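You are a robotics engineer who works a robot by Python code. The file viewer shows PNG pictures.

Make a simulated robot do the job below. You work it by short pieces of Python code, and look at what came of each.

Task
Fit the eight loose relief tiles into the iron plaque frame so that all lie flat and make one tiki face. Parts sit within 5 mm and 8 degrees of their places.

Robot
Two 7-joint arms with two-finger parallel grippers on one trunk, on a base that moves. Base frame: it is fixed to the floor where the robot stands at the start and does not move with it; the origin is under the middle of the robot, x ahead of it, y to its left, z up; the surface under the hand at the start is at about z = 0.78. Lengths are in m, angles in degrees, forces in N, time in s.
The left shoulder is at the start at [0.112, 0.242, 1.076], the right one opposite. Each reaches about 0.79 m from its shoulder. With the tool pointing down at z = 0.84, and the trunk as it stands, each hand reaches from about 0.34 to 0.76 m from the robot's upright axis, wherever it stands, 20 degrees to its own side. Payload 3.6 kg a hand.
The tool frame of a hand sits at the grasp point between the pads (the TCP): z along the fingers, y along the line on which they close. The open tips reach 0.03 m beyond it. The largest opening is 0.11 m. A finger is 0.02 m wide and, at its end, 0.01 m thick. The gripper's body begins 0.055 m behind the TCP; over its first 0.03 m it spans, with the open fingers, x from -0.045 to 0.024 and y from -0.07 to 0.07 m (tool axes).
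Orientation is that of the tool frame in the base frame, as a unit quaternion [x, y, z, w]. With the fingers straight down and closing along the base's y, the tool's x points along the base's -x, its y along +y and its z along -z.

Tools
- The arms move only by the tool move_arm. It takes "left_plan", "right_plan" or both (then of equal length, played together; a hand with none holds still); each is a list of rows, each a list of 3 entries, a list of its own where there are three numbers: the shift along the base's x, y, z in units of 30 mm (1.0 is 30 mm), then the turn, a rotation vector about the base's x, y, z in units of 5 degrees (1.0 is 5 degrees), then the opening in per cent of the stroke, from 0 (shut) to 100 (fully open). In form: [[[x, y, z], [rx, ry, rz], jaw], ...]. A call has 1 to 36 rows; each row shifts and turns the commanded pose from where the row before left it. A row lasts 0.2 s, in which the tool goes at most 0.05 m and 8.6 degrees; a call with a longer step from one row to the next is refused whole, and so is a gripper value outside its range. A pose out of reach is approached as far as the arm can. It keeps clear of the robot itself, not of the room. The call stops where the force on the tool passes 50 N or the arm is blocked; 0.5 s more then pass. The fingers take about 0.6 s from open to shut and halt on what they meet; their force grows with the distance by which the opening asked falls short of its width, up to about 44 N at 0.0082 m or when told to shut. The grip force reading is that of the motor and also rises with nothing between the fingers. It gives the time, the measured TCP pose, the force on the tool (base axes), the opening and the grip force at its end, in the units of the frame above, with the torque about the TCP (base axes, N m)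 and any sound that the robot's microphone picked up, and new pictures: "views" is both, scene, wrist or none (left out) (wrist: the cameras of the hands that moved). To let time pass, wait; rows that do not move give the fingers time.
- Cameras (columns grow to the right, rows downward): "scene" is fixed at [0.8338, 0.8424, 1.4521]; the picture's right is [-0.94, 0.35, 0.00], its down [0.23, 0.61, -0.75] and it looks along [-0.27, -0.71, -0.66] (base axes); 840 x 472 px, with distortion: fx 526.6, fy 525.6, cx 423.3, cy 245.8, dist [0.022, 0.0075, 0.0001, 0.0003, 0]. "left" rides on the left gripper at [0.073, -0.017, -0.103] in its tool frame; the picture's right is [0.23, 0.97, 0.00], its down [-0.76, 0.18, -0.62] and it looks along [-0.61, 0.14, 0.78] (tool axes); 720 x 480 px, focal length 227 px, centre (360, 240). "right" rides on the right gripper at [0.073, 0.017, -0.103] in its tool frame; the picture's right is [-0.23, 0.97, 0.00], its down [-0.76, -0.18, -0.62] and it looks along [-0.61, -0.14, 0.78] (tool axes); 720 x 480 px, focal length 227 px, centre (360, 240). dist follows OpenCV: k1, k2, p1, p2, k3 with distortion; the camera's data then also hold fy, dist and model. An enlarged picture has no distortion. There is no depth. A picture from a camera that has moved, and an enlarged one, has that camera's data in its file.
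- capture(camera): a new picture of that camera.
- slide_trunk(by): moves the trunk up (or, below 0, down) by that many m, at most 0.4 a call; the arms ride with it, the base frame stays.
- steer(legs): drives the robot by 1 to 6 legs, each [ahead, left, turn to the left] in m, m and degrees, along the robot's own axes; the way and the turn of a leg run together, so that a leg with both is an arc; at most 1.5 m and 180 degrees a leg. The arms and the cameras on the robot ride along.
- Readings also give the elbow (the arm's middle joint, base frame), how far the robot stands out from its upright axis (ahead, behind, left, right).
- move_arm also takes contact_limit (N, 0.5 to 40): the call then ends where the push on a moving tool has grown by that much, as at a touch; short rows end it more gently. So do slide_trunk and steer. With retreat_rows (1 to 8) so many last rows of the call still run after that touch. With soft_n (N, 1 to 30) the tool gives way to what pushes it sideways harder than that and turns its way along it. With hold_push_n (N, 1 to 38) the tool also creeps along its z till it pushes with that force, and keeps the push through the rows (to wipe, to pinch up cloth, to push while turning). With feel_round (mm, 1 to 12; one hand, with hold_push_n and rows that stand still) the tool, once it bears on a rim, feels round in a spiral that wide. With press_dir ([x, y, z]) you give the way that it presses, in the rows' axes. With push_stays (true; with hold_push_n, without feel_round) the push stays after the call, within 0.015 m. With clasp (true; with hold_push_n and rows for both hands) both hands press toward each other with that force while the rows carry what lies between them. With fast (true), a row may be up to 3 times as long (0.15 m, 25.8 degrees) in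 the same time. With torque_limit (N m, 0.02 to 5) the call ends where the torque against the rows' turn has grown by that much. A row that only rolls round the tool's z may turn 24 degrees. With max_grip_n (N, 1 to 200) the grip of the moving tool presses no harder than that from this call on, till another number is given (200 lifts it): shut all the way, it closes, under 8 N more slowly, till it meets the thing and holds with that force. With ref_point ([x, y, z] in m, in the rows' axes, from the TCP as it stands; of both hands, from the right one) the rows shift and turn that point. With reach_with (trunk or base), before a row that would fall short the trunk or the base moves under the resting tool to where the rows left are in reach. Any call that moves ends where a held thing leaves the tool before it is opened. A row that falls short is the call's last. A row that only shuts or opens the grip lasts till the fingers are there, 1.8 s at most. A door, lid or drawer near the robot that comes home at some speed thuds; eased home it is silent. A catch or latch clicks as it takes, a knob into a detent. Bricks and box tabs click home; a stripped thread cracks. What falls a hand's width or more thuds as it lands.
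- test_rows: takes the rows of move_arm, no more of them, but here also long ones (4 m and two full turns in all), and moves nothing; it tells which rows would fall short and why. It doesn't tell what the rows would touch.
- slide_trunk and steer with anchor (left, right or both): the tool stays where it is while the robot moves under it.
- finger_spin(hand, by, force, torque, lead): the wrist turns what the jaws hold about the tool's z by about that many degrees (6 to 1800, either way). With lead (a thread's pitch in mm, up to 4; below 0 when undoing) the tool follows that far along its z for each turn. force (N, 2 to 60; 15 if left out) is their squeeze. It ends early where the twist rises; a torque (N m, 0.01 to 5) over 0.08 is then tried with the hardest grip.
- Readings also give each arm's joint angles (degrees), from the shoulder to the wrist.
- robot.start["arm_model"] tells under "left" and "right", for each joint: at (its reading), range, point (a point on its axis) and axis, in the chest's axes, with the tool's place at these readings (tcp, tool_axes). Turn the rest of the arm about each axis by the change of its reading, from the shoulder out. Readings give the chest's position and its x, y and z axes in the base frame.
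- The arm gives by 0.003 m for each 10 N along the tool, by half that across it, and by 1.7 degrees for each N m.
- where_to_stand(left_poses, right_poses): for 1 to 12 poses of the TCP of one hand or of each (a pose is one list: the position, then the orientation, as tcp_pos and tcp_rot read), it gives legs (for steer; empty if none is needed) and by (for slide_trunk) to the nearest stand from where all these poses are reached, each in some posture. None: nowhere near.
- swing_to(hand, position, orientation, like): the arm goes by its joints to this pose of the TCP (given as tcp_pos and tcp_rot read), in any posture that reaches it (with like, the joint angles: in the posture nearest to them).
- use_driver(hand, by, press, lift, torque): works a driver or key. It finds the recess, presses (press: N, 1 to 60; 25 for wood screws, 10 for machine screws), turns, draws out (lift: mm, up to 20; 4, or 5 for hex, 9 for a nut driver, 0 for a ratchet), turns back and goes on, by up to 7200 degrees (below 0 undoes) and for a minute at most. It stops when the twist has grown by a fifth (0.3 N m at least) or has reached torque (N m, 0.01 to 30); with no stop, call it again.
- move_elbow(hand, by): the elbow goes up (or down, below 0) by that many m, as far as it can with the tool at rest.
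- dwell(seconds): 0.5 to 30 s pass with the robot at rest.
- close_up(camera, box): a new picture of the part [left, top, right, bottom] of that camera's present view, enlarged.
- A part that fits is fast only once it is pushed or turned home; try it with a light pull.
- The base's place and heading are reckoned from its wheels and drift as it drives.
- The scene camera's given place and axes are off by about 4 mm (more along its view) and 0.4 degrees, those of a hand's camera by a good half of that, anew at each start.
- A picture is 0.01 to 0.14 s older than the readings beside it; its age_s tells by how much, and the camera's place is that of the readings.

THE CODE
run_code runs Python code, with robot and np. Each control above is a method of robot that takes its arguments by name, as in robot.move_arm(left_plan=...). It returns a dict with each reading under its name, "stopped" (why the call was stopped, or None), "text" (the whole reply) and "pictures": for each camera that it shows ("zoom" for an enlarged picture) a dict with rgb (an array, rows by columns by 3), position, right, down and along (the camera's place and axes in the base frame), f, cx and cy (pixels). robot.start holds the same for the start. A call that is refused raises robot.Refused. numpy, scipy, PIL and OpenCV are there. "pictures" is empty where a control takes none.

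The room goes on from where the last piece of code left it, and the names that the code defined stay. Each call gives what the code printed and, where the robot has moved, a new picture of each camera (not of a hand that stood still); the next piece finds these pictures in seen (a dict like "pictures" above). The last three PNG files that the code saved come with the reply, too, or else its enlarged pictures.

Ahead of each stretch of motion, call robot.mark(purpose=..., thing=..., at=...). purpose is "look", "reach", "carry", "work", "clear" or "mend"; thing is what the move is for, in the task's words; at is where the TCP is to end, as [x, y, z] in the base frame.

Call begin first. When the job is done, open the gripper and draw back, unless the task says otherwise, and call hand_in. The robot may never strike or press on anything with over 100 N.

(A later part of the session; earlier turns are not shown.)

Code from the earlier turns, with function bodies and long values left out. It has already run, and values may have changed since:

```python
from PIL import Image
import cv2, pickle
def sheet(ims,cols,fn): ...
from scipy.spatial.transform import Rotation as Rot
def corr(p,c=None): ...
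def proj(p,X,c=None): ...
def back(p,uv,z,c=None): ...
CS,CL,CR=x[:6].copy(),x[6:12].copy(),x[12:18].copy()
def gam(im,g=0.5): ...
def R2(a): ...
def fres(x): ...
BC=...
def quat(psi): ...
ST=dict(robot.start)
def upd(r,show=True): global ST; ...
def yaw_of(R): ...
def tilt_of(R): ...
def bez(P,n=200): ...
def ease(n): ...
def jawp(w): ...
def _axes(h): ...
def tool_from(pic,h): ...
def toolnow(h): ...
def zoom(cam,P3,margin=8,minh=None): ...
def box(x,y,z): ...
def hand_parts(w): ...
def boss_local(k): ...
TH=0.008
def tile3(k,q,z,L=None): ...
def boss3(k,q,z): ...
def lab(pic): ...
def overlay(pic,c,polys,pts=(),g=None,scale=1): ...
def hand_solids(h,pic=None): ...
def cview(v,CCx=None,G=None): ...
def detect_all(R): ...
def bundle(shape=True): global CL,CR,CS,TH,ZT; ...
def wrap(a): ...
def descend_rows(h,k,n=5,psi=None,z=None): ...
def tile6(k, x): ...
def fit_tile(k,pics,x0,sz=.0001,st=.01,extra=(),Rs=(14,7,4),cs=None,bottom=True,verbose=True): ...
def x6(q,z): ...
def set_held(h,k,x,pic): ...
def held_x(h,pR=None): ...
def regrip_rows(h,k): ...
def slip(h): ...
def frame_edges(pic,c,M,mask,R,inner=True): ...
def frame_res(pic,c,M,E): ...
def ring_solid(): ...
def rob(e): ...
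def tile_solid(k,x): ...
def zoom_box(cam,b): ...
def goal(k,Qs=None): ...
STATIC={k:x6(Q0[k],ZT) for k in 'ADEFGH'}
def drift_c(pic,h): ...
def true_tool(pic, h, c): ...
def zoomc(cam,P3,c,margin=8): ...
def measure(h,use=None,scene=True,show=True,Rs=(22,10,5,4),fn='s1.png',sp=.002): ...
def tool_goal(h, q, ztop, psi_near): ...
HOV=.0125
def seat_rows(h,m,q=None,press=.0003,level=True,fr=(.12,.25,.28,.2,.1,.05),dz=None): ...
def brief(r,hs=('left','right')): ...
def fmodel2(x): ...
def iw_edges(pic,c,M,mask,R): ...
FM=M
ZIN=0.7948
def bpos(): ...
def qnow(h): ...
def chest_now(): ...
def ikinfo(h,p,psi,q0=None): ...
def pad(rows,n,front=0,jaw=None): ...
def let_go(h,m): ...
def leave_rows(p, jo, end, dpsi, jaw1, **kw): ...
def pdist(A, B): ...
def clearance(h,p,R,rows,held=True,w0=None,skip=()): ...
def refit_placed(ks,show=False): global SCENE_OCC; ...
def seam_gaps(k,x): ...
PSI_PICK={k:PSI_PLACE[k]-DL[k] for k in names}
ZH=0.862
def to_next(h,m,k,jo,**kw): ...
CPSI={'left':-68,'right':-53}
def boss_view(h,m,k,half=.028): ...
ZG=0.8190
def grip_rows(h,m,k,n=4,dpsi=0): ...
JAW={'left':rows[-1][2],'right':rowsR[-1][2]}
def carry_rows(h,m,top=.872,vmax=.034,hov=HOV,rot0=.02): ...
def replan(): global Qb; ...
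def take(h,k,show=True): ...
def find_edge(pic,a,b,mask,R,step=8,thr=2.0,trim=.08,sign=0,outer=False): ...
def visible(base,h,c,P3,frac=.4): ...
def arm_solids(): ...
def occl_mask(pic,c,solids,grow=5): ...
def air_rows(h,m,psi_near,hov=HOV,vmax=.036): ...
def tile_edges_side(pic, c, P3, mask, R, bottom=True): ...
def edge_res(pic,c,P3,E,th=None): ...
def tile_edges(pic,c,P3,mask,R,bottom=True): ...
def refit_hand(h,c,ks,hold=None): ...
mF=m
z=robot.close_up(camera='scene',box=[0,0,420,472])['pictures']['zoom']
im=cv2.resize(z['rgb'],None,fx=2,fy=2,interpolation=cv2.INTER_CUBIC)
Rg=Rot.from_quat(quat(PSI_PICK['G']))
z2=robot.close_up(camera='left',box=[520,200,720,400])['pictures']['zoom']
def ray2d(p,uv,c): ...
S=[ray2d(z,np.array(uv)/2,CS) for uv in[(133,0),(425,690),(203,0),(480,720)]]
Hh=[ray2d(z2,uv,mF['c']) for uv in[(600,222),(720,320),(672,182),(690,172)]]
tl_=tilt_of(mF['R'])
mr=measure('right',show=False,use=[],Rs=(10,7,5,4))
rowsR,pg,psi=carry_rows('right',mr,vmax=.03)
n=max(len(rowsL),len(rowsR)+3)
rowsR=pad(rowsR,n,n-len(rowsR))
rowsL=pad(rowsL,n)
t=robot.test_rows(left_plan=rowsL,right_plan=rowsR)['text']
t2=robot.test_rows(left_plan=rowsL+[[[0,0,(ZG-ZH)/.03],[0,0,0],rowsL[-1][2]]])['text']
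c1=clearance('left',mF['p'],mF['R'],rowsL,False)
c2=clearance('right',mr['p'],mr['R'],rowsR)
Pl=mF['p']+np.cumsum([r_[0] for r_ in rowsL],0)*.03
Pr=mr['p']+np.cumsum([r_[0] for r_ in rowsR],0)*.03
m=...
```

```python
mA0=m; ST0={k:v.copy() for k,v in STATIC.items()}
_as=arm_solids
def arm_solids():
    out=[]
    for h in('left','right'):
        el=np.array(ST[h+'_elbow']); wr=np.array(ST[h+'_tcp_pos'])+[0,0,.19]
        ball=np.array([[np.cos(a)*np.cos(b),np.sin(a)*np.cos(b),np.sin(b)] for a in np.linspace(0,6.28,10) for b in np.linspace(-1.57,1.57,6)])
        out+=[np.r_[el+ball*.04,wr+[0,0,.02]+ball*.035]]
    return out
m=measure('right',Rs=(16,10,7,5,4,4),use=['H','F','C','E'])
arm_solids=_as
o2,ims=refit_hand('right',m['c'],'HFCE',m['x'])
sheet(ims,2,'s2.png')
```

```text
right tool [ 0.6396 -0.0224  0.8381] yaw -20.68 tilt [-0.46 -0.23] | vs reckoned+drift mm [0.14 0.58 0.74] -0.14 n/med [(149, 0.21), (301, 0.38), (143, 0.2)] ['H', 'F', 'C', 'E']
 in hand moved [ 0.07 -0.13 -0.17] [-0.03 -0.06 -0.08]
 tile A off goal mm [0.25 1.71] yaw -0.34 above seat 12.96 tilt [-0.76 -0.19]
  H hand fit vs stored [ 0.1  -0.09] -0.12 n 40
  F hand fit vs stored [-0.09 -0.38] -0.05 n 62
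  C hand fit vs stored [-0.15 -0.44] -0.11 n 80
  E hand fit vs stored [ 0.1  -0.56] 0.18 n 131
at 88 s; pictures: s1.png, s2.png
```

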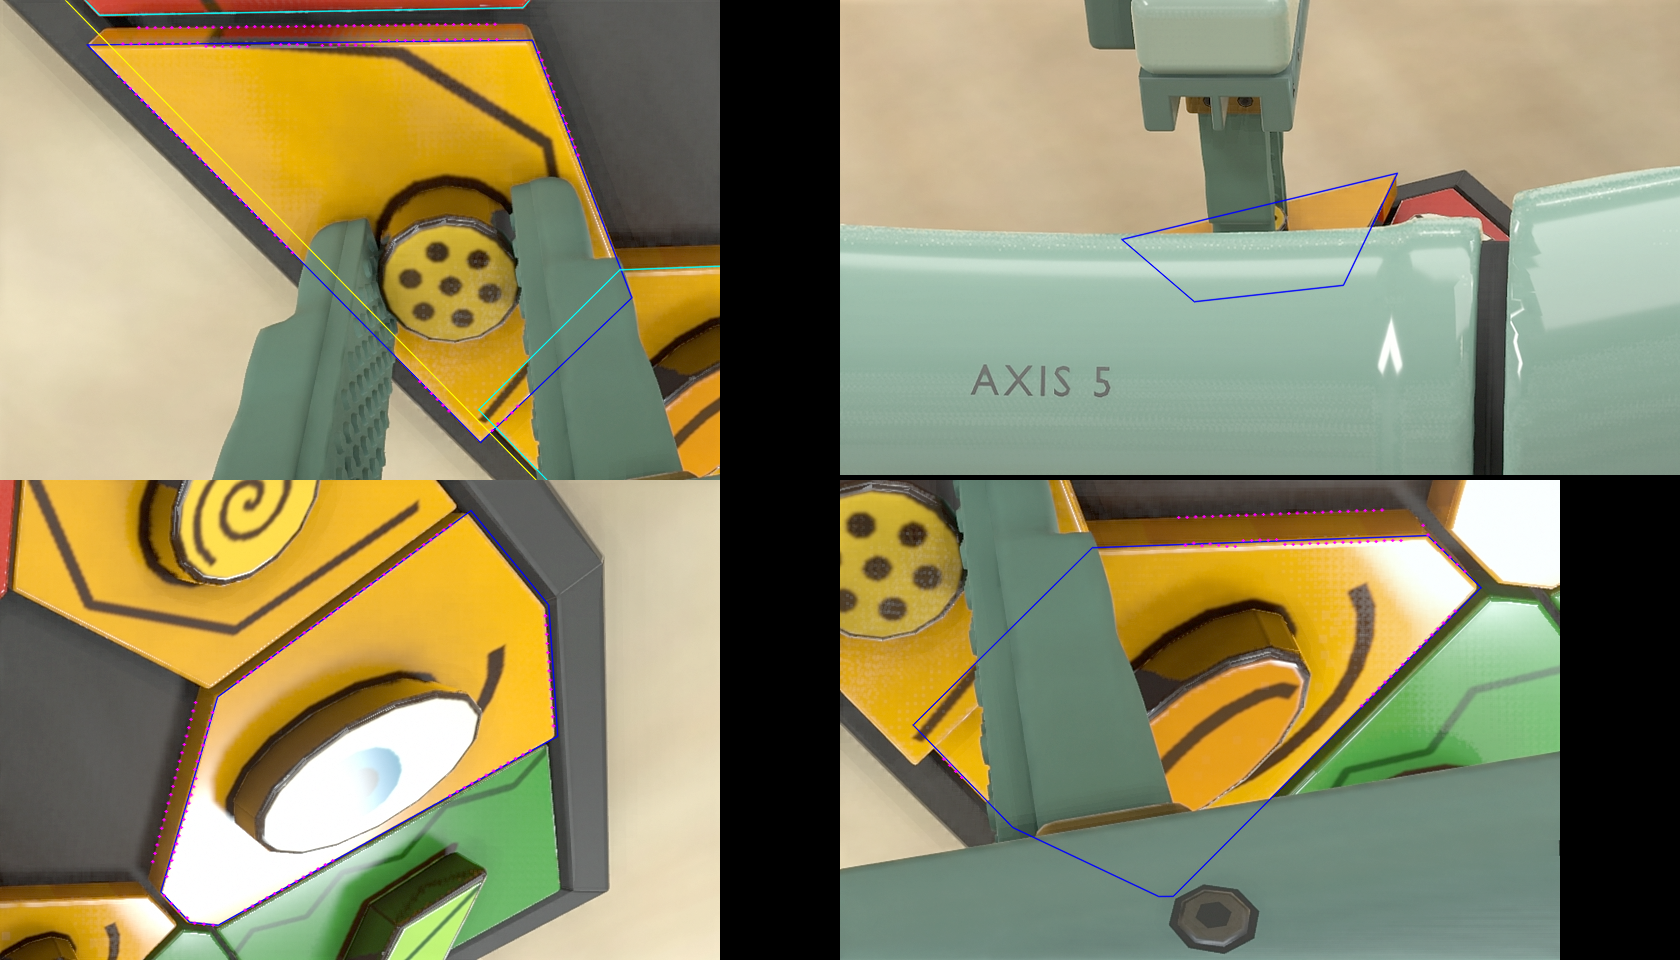

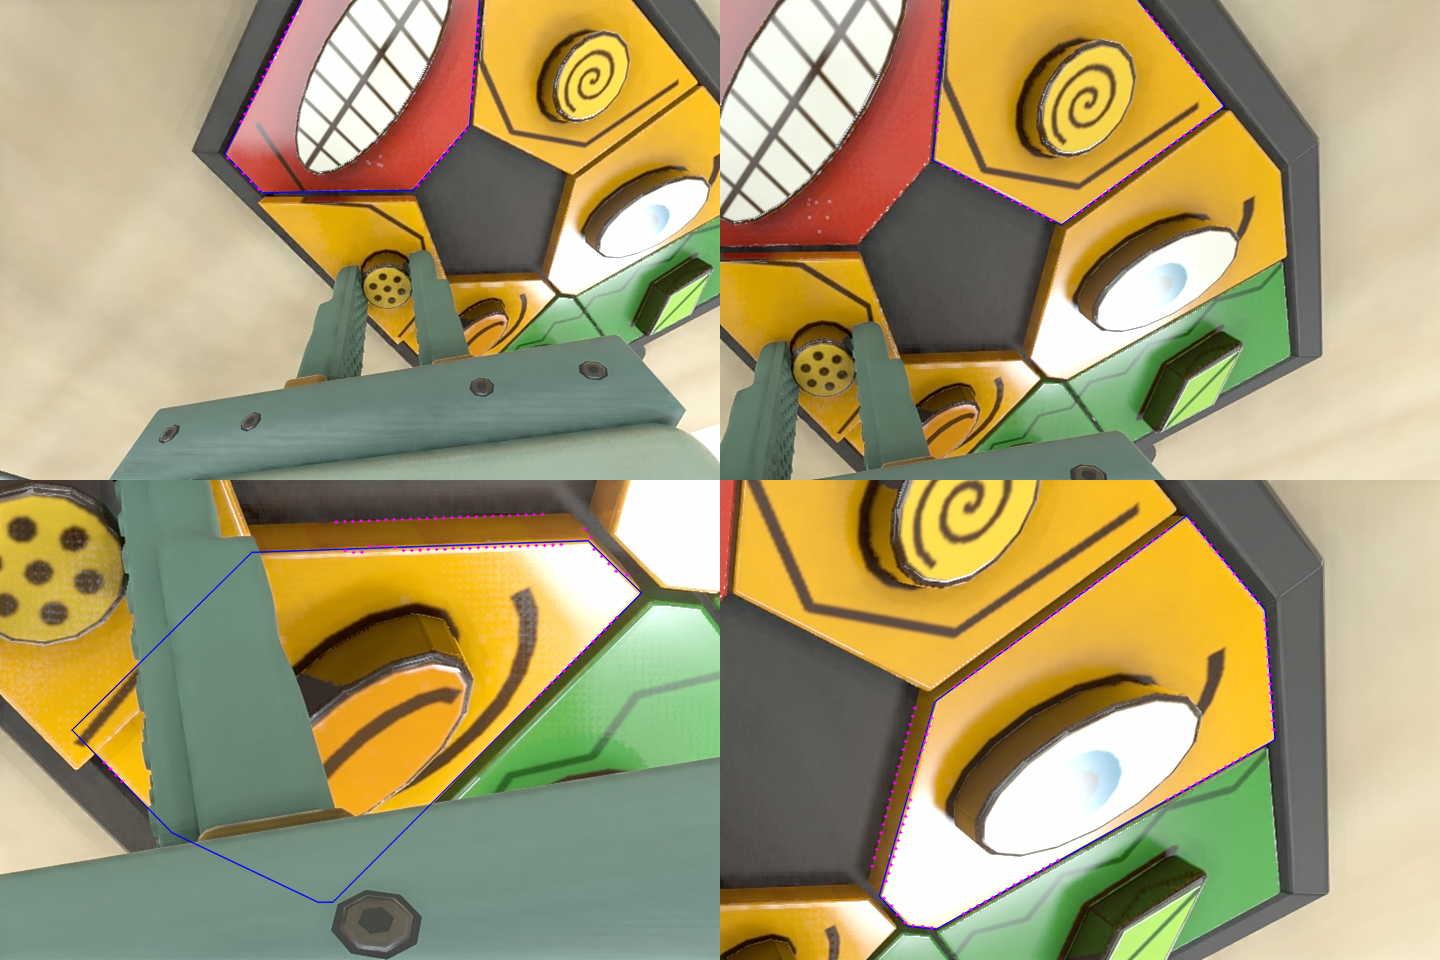

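```python
mm=dict(m); mm['x']=(m['x']+mA0['x'])/2; mm['p']=(m['p']+mA0['p'])/2; print(mm['x'])
STATIC['C'][:3]+=.5*(o2['C'][:3]-STATIC['C'][:3]); STATIC['E'][:3]+=.5*(o2['E'][:3]-STATIC['E'][:3]); STATIC['F'][:3]+=.4*(o2['F'][:3]-STATIC['F'][:3])
replan(); g=goal('A')+[-.0001,.0001,0]; seam_gaps('A',x6(g,ZIN))
rows=seat_rows('right',mm,q=g,press=.0001,fr=(.05,.17,.3,.26,.15,.07))
r=upd(robot.move_arm(right_plan=rows,contact_limit=6),False); brief(r,['right'])
m=measure('right',Rs=(16,10,7,5,4,4),use=['H','F','C','E'],scene=False); seam_gaps('A',m['x'])
```

```text
[ 0.6355 -0.0229  0.8926  0.8075 -0.0091 -0.0011]
replan {'A': [-0.7, -0.1, 0.1], 'G': [-0.0, 0.2, 0.2]} min seam 1.46 min wall 0.44
 gaps [('wall5', [0.8, 0.5]), ('H', [1.5, 1.7]), ('G?', [2.4, 2.4]), ('C', [1.8, 1.9])]
t 89.6 stopped in row 5 (right hand): the force on the tool changed by as much as was asked; the commanded pose now lies on the row's line, as far along as the tool got [('right', 0.0237, 44.1, [-0.5, -0.2, 0.5], [-0.08, 0.06, -0.01])] []
right tool [ 0.6399 -0.0246  0.8319] yaw -20.31 tilt [0.18 0.38] | vs reckoned+drift mm [-0.03 -0.12  0.17] -0.11 n/med [(145, 0.24), (308, 0.39), (103, 0.33)] ['H', 'F', 'C', 'E']
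 in hand moved [-0.06  0.12  0.14] [-0.07 -0.22  0.16]
 tile A off goal mm [0.34 0.05] yaw -0.03 above seat 6.95 tilt [-0.34  0.58]
 gaps [('wall5', [0.7, 0.5]), ('H', [1.9, 2.1]), ('G?', [2.4, 2.4]), ('C', [1.4, 1.5])]
at 90 s; pictures: scene, right, s1.png
```

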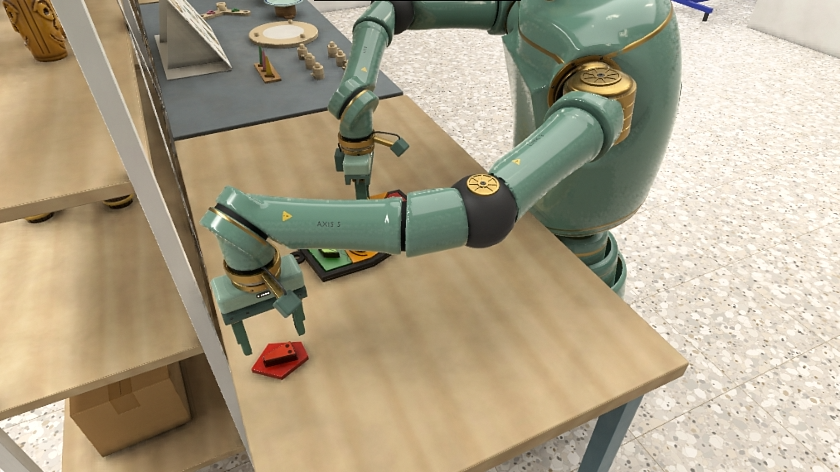

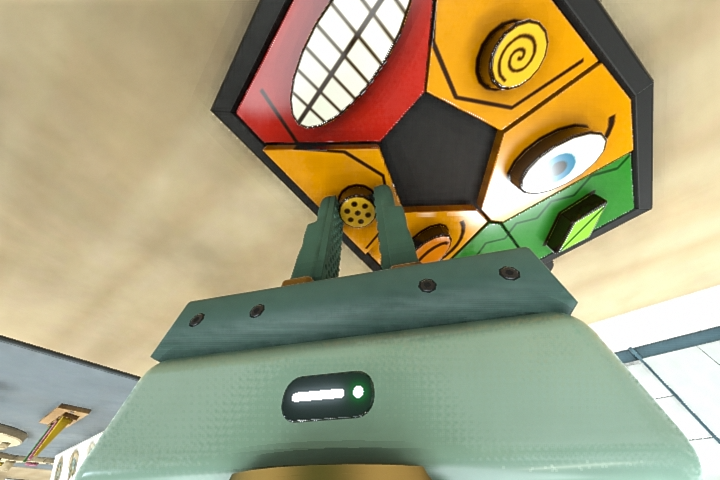

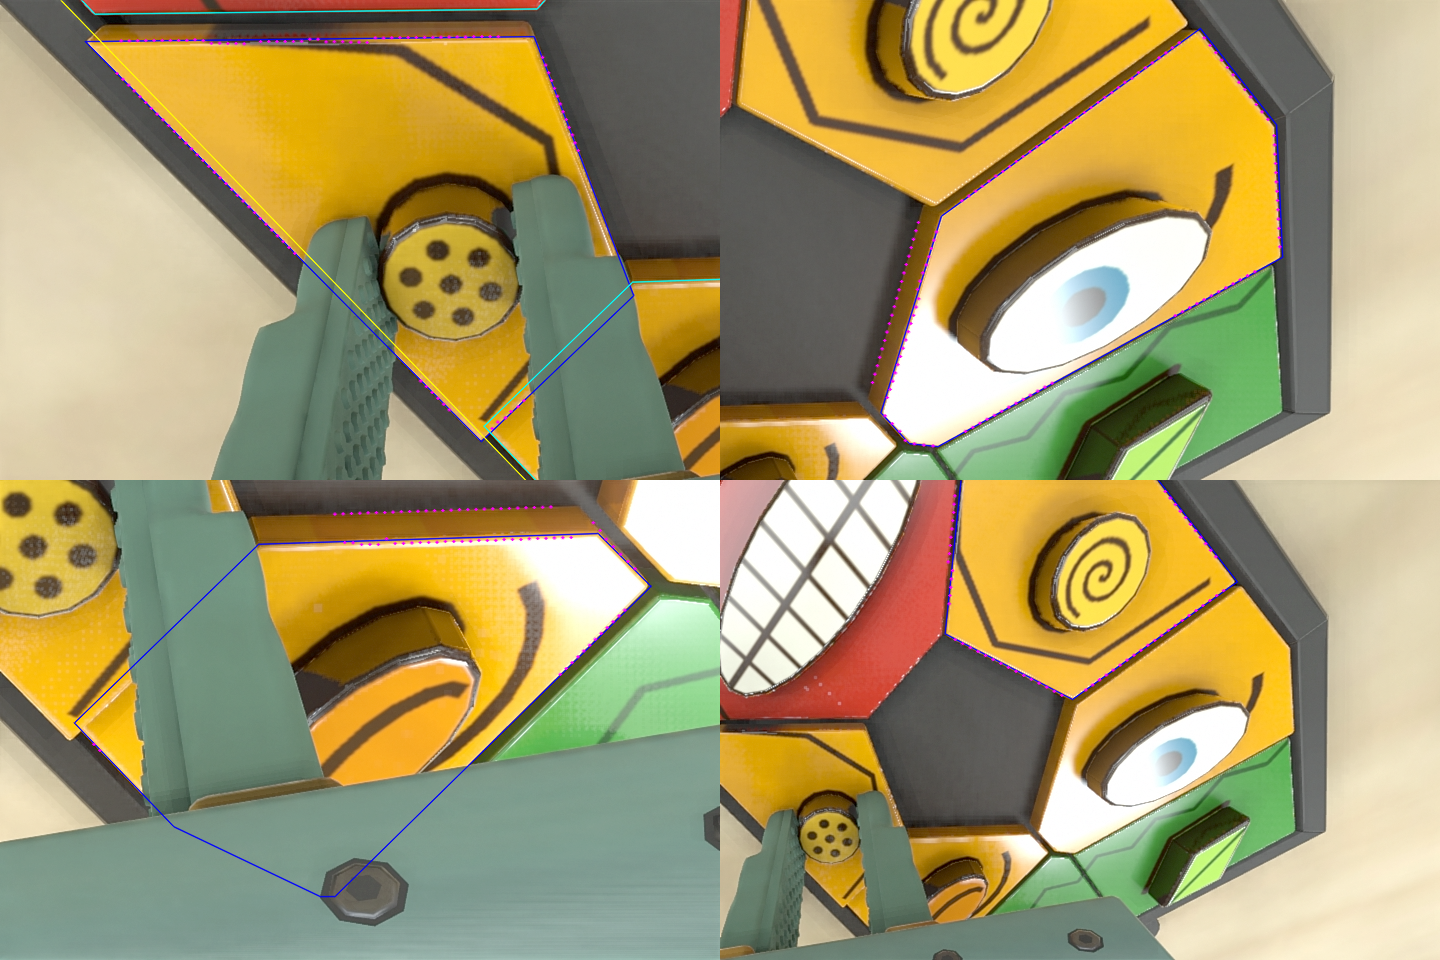

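```python
c=m['c']; P=tile6('A',m['x']); Pb=P-[0,0,TH]
za=zoomc('right',P[[1]],c,6); zb=zoomc('right',P[[0]],c,6); ims=[]
for z in(za,zb):
    ims.append(overlay(z,c,[(P,(0,0,255)),(Pb,(0,200,255)),(FM['ti'],(255,255,0)),(FM['iw'],(0,255,0)),(FM['to'],(255,0,255)),(tile6('H',STATIC['H']),(255,255,255))],g=.6)); ims.append(gam(z['rgb'],.55))
sheet(ims,2,'s1.png')
r=upd(robot.dwell(seconds=0.5),False); brief(r,['right']); print([l for l in r['text'].split('\n') if 'mean' in l or 'force' in l])
```

```text
t 90.1 None [('right', 0.0237, 44.4, [0.2, 0.1, -0.8], [-0.03, -0.01, -0.01])] []
['left_ft_force: [0.8, 0.1, 0.2]', 'left_mean force: [-0.24, -0.11, -0.44]', 'left_grip_force: 0.1', 'right_ft_force: [0.2, 0.1, -0.8]', 'right_mean force: [0.2, 0.27, -0.58]', 'right_grip_force: 44.4']
at 90 s; pictures: scene, s1.png
```

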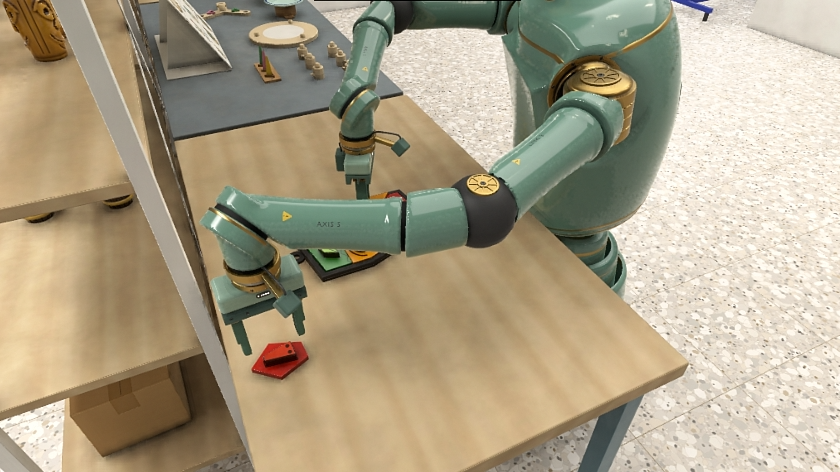

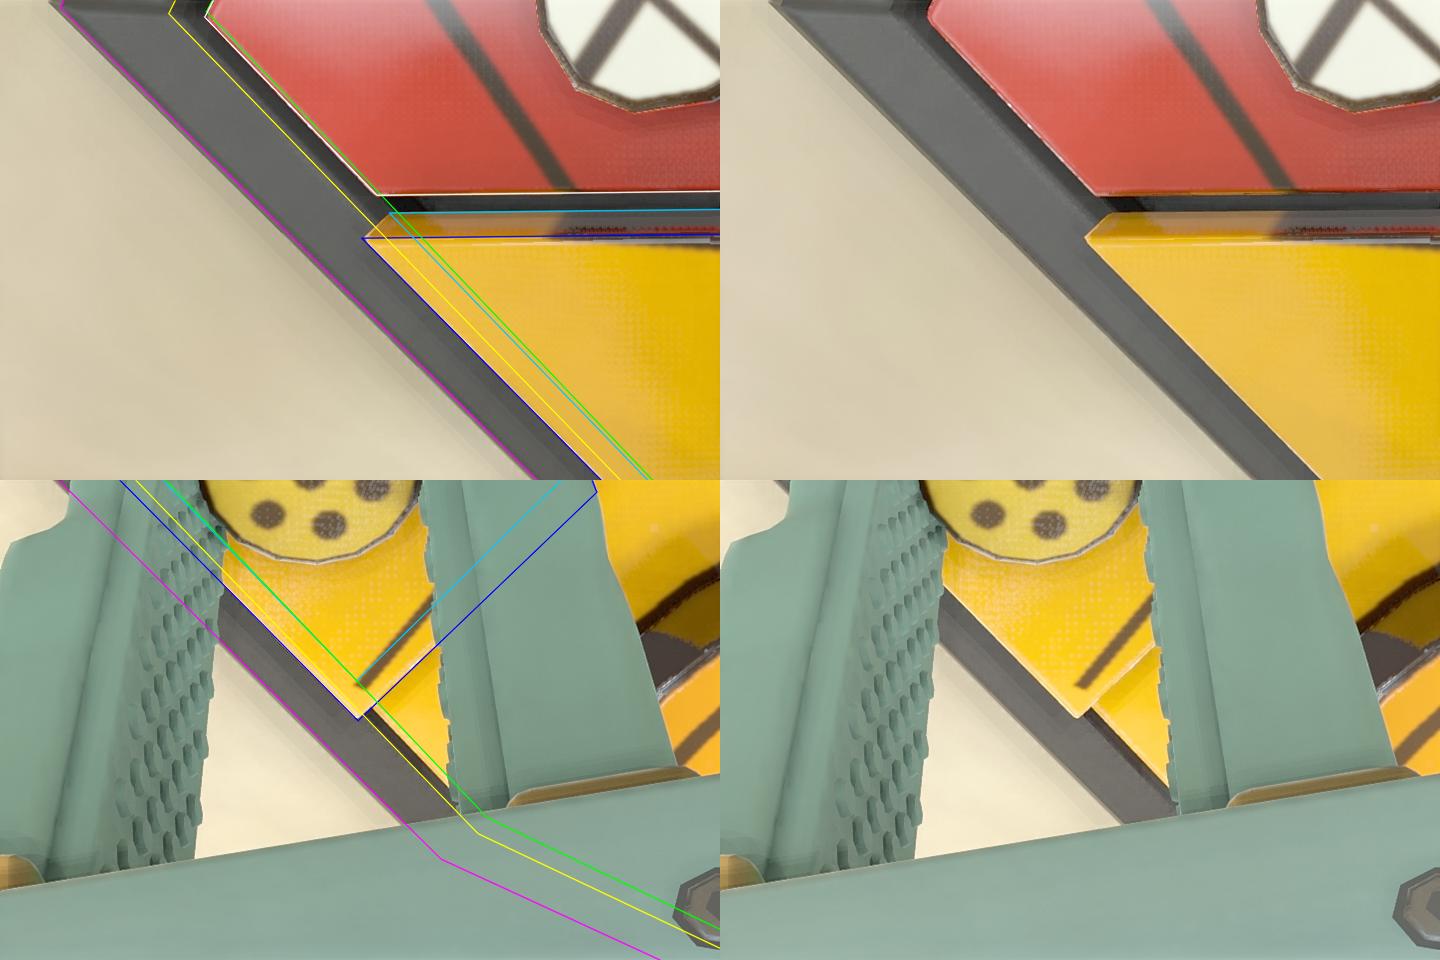

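```python
rows=[[[-.2/30,.75/30,.2/30],[0,0,-.3/5],0],[[0,0,-1/30],[0,0,0],0],[[0,0,-2.2/30],[0,0,0],0],[[0,-.15/30,-2.2/30],[0,0,0],0],[[0,-.15/30,-1.2/30],[0,0,0],0],[[0,0,-.5/30],[0,0,0],0]]
r=upd(robot.move_arm(right_plan=rows,contact_limit=6),False); brief(r,['right'])
m=measure('right',Rs=(16,10,7,5,4,4),use=['H','F','C','E'],scene=False); seam_gaps('A',m['x'])
```

```text
t 91.5 None [('right', 0.0237, 44.7, [0.3, -0.4, 3.3], [-0.1, 0.03, 0.03])] []
right tool [ 0.6392 -0.0241  0.8261] yaw -20.30 tilt [ 0.4  -0.15] | vs reckoned+drift mm [-0.96  0.68  0.36] -0.05 n/med [(148, 0.25), (288, 0.47), (102, 0.18)] ['H', 'F', 'C', 'E']
 in hand moved [-0.06 -0.07 -0.21] [ 0.02 -0.08  0.  ]
 tile A off goal mm [-0.24  0.54] yaw -0.00 above seat 0.85 tilt [-0.2   0.06]
 gaps [('wall5', [1.2, 1.0]), ('H', [1.1, 1.4]), ('G?', [2.0, 2.0]), ('C', [1.8, 1.9])]
at 92 s; pictures: scene, right, s1.png
```

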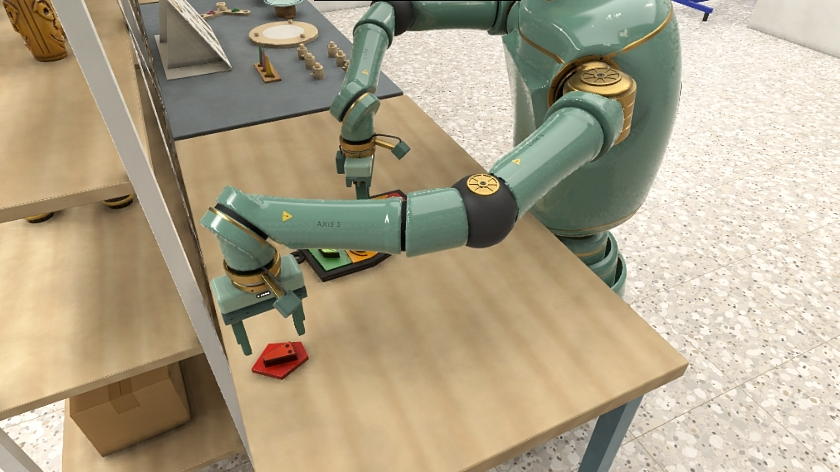

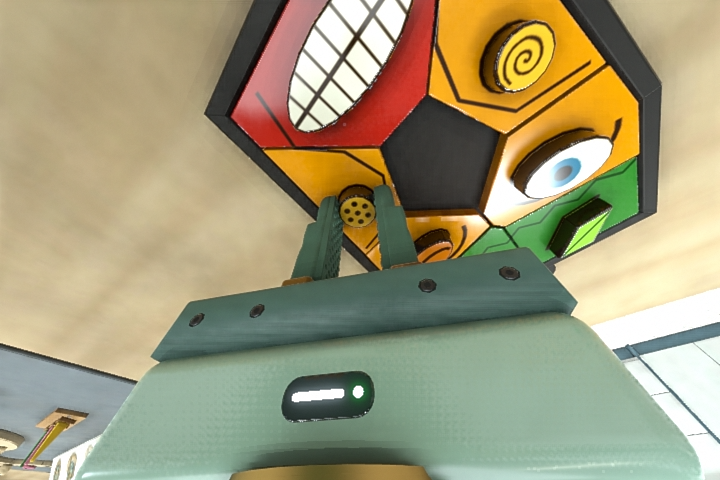

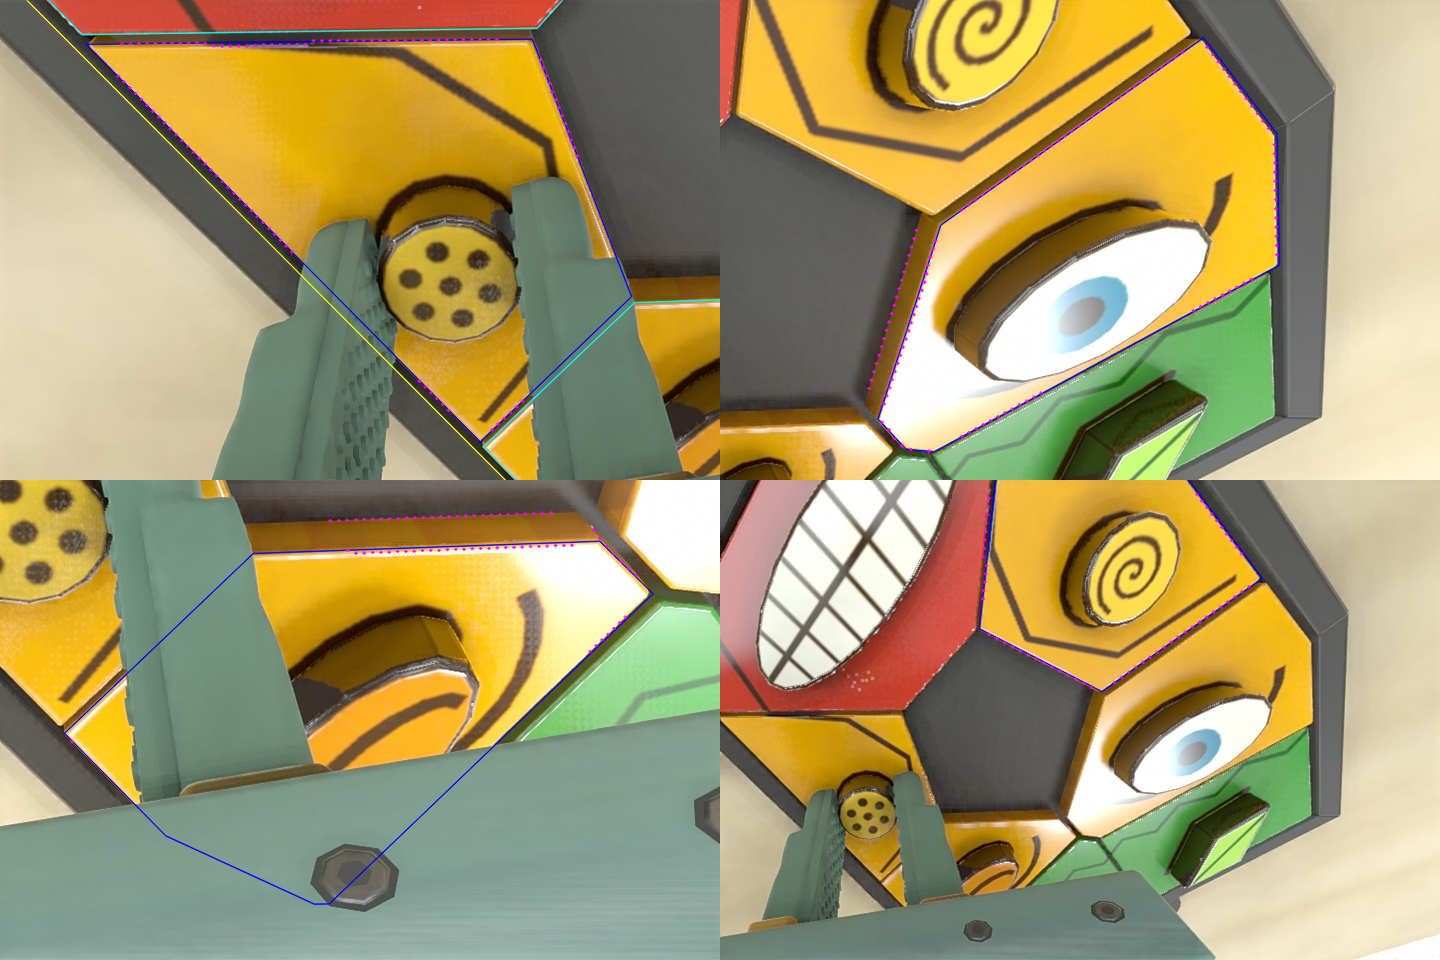

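```python
mA=m
ml=measure('left',show=False,use=['G'],Rs=(16,10,7,5,4))
Image.fromarray(gam(boss_view('left',ml,'G',.03),.6)).save('s1.png')
```

```text
left tool [0.8651 0.2975 0.8623] yaw -82.14 tilt [ 0.51 -0.21] | vs reckoned+drift mm [ 0.44  1.04 -0.17] 0.06 n/med [(40, 2.54), (156, 0.31)] ['G']
at 92 s; pictures: s1.png
```

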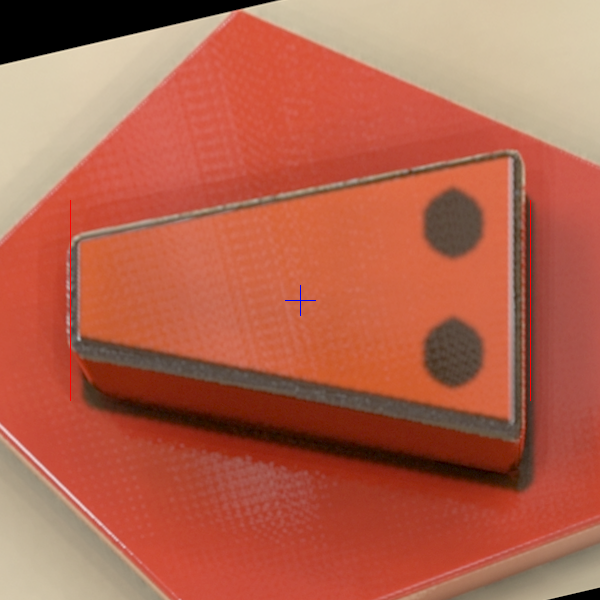

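```python
BC['G']=BC['G']+R2(np.radians(yaw_of(ml['R'])))@[.0012,.0004]
rowsL=grip_rows('left',ml,'G',n=5,dpsi=.4)
pA=mA['p']+[0,0,.0004]
rowsR=[[[0,0,.9/30],[0,0,0],0]]+leave_rows(pA,jawp(.040),np.array([.49,-.22,.91]),-25,jawp(.06),vmax=.04)
xA=mA['x'].copy(); xA[:2]+=[.0003,0]; mA['x']=xA; let_go('right',mA)
n=len(rowsR); rowsL=pad(rowsL,n,2)
t=robot.test_rows(left_plan=rowsL,right_plan=rowsR)['text']; c2=clearance('right',pA,mA['R'],rowsR[1:],False); print(n,len(rowsL),t,c2)
if t.startswith('every') and c2[0]>.003:
    robot.mark(purpose='reach',thing='nose tile',at=np.r_[BC['G'],ZG].tolist())
    r=upd(robot.move_arm(left_plan=rowsL,right_plan=rowsR),False); brief(r)
    ml=take('left','G')
```

```text
12 12 every row is in reach (0.0073, ('Aboss', 'row', 1, 'part', 1))
t 94.6 None [('left', 0.0451, 44.2, [0.5, -1.3, -0.5], [-0.01, 0.01, -0.01]), ('right', 0.0599, 0.0, [-0.5, 0.1, -0.7], [0.02, 0.04, 0.01])] []
left tool [0.8638 0.2958 0.8198] yaw -81.89 tilt [-0.47  0.04] | vs reckoned+drift mm [0. 0. 0.] 0.00 n/med [] []
 inliers [102, 102, 70, 68, 102, 41, 68, 102, 102]
 taken G shift [-0.62 -0.98  1.26] 0.16 in tool [-0.0009 -0.0037  0.0304] n 125 0.66
at 95 s; pictures: scene, right, left, s1.png
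```

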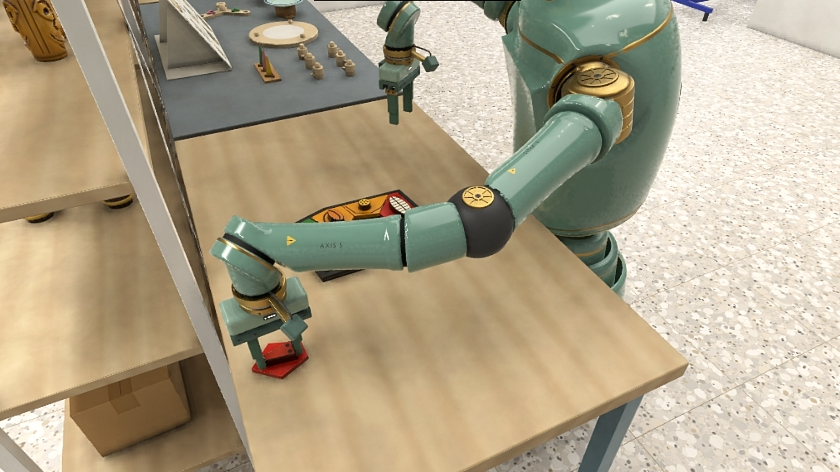

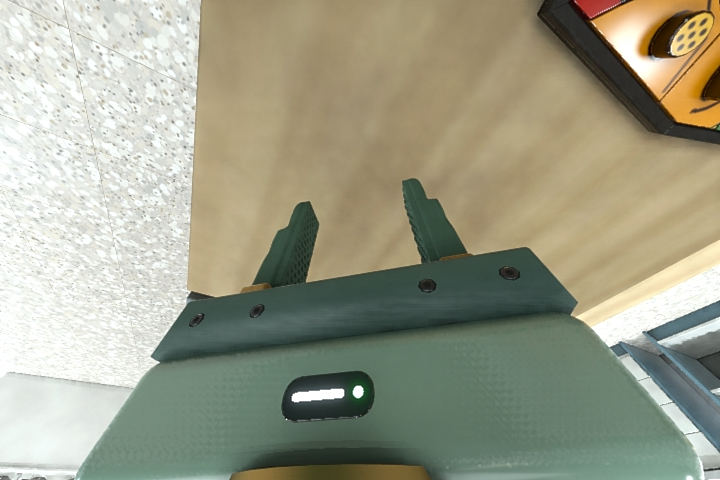

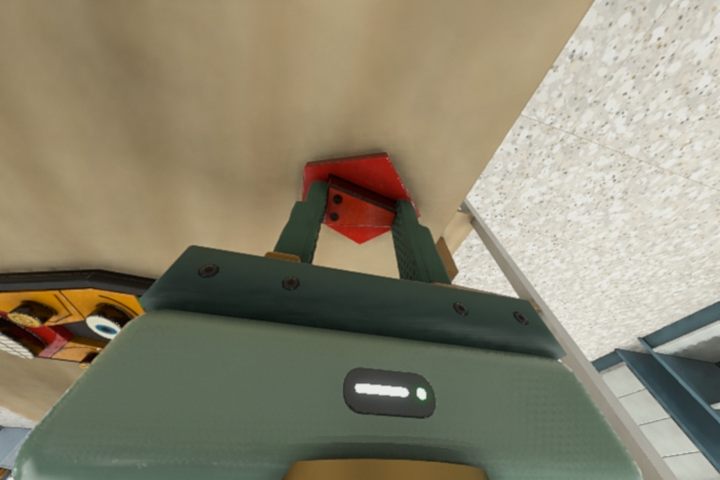

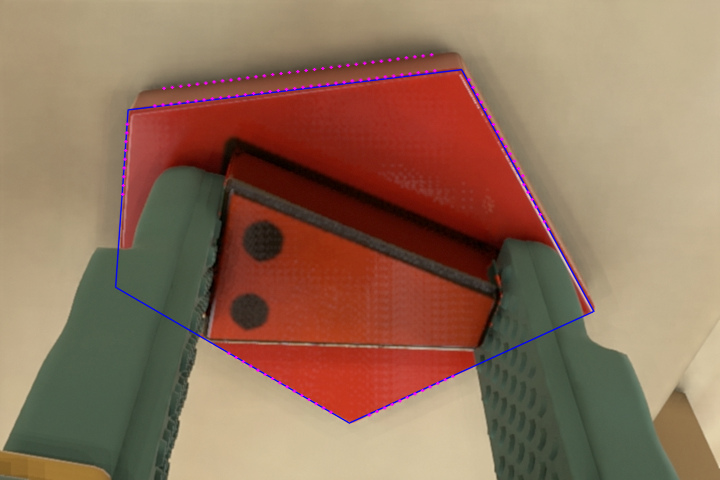

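```python
replan()
rows,pg,psi=carry_rows('left',ml,hov=.014,top=.878); t=robot.test_rows(left_plan=rows)['text']
cl_=clearance('left',ml['p'],ml['R'],rows); print(len(rows),t,cl_,pg,psi)
if t.startswith('every') and cl_[0]>.003:
    robot.mark(purpose='carry',thing='nose tile',at=(pg-[0,0,.014]).tolist())
    r=upd(robot.move_arm(left_plan=rows),False); brief(r,['left']); CPSI['left']=psi
    refit_placed('ABCDEFH')
    m=measure('left',Rs=(16,10,7,5,4,4),use=['F','E','H','D']); o,ims=refit_hand('left',m['c'],'HFEAC',m['x'])
```

```text
replan {'G': [0.0, 0.3, 0.2]} min seam 1.48 min wall 9000.00
16 every row is in reach (0.0052, ('C', 'row', 15, 'part', 2)) [0.6504 0.0321 0.8392] -75.52899095392974
t 98.2 None [('left', 0.0451, 43.4, [-0.6, -0.2, -0.2], [0.01, 0.0, -0.02])] []
A scene fit: off goal [0.06 0.54] -0.00 was [0.06 0.54] -0.00
B scene fit: off goal [ 0.24 -0.17] 0.07 was [ 0.2  -0.11] 0.08
C scene fit: off goal [-0.81 -0.06] 0.03 was [-0.75 -0.31] 0.09
D scene fit: off goal [-0.55 -0.18] 0.49 was [-0.61 -0.34] 0.55
E scene fit: off goal [0.38 1.18] 0.03 was [0.27 0.55] 0.12
F scene fit: off goal [-0.1  -0.09] -0.03 was [-0.32 -0.68] -0.14
H scene fit: off goal [0.9  1.92] -0.04 was [-0.02  0.35] 0.14
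left tool [0.6492 0.0328 0.8389] yaw -75.63 tilt [ 0.04 -0.09] | vs reckoned+drift mm [-1.15 -0.95 -0.44] -0.00 n/med [(196, 0.15), (464, 0.36), (138, 0.45), (54, 0.4)] ['F', 'E', 'H', 'D']
 in hand moved [0.15 0.43 0.58] [ 0.1  -0.34  0.29]
 tile G off goal mm [-1.07  1.21] yaw 0.00 above seat 14.26 tilt [0.17 0.2 ]
  H hand fit vs stored [ 0.1  -0.44] 0.03 n 90
  F hand fit vs stored [0.16 0.02] 0.01 n 165
  E hand fit vs stored [-0.18 -0.12] 0.18 n 107
  A hand fit vs stored [ 0.23 -0.37] -0.04 n 19
  C hand fit vs stored [-0.61 -0.  ] 0.02 n 12
at 98 s; pictures: scene, left, s1.png
```

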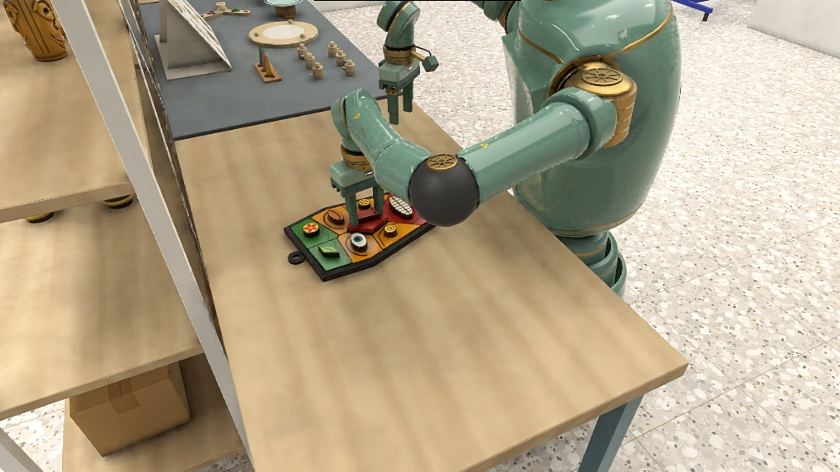

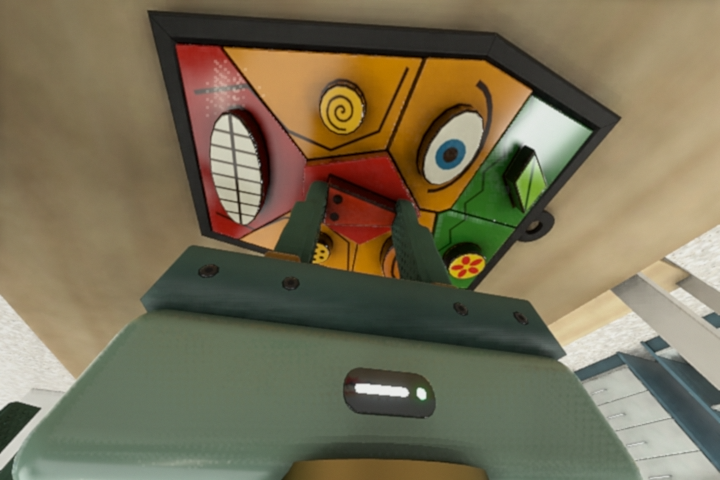

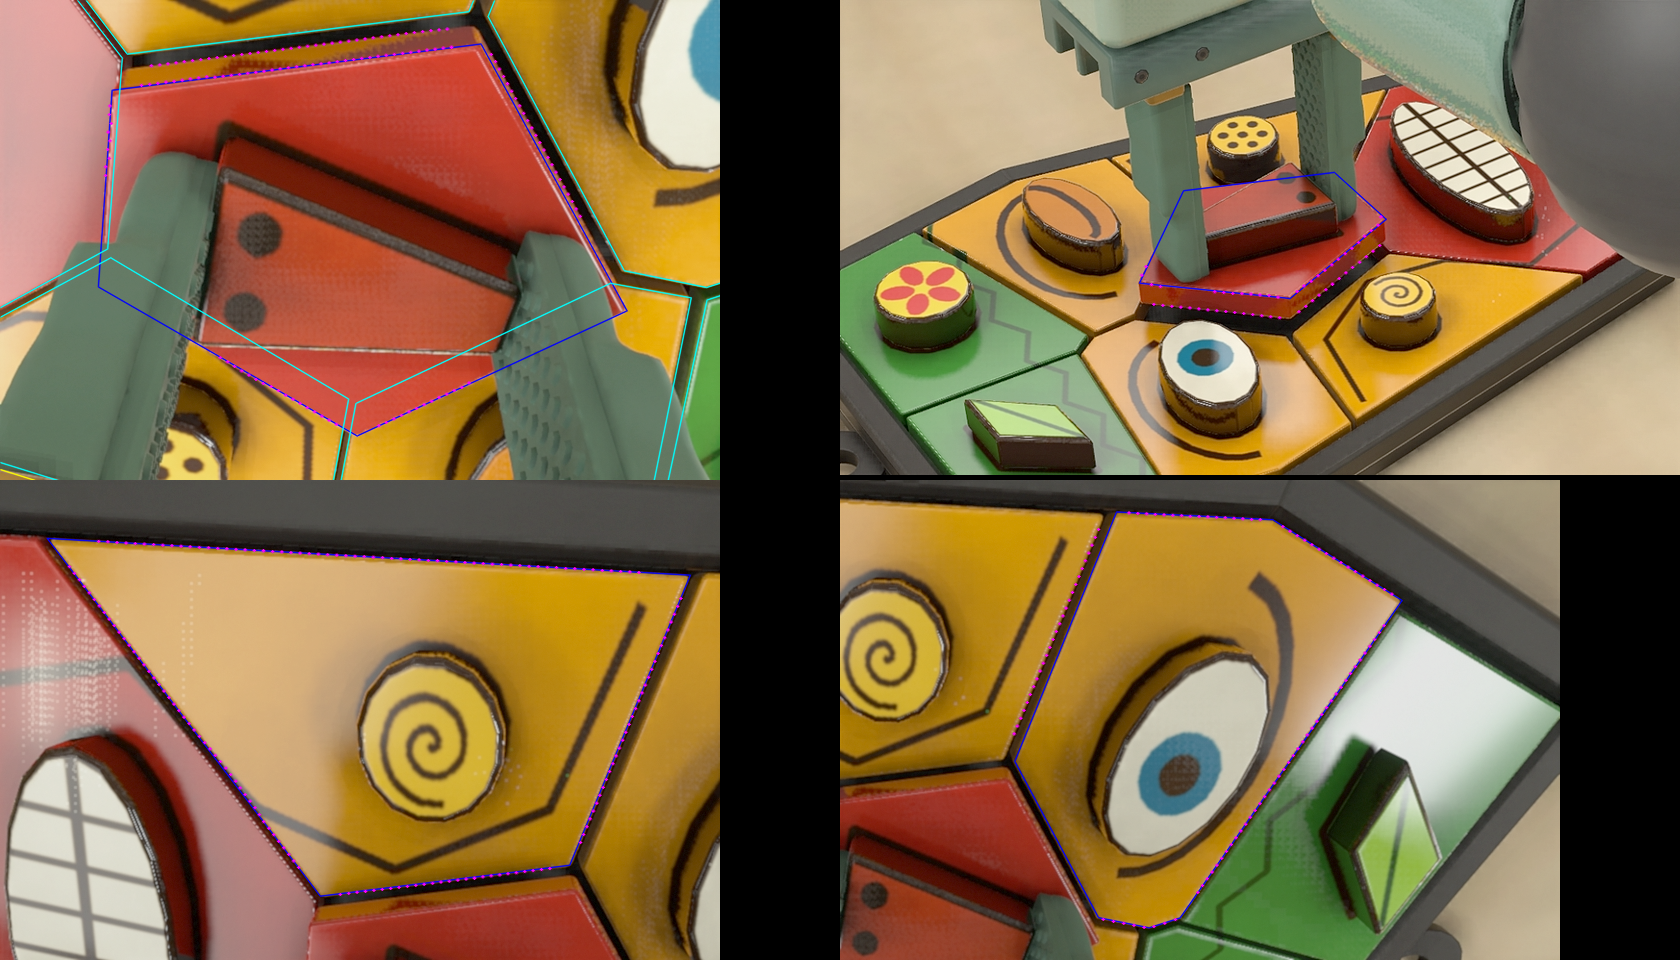

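```python
for k,w in(('H',.5),('F',.7),('E',.3),('A',.4),('C',.4)): STATIC[k][:3]+=w*(o[k][:3]-STATIC[k][:3])
replan(); g=goal('G')+[0,-.0001,0]; seam_gaps('G',x6(g,ZIN))
rows=seat_rows('left',m,q=g,press=.0000,fr=(.06,.18,.3,.25,.15,.06))
r=upd(robot.move_arm(left_plan=rows,contact_limit=6),False); brief(r,['left'])
m=measure('left',Rs=(16,10,7,5,4,4),use=['F','E','H','D']); seam_gaps('G',m['x'])
```

```text
replan {'G': [-0.1, 0.2, 0.2]} min seam 1.32 min wall 9000.00
 gaps [('H', [1.8, 1.8]), ('F', [1.8, 1.6]), ('A', [2.1, 2.0]), ('E', [2.3, 2.4]), ('C', [1.5, 1.3])]
t 99.6 None [('left', 0.0451, 44.4, [1.6, -0.4, 1.7], [-0.08, 0.08, 0.0])] []
left tool [0.6507 0.0312 0.8251] yaw -75.66 tilt [ 0.03 -0.09] | vs reckoned+drift mm [ 0.18  0.09 -0.47] -0.08 n/med [(168, 0.18), (442, 0.29), (100, 0.19), (21, 0.56)] ['F', 'E', 'H', 'D']
 in hand moved [-0.19 -0.13  0.03] [-0.03 -0.15 -0.18]
 tile G off goal mm [ 0.41 -0.52] yaw -0.11 above seat 0.48 tilt [0.   0.03]
 gaps [('H', [2.1, 2.1]), ('F', [2.3, 2.2]), ('A', [1.7, 1.7]), ('E', [2.4, 2.6]), ('C', [0.9, 0.7])]
at 100 s; pictures: scene, left, s1.png
```

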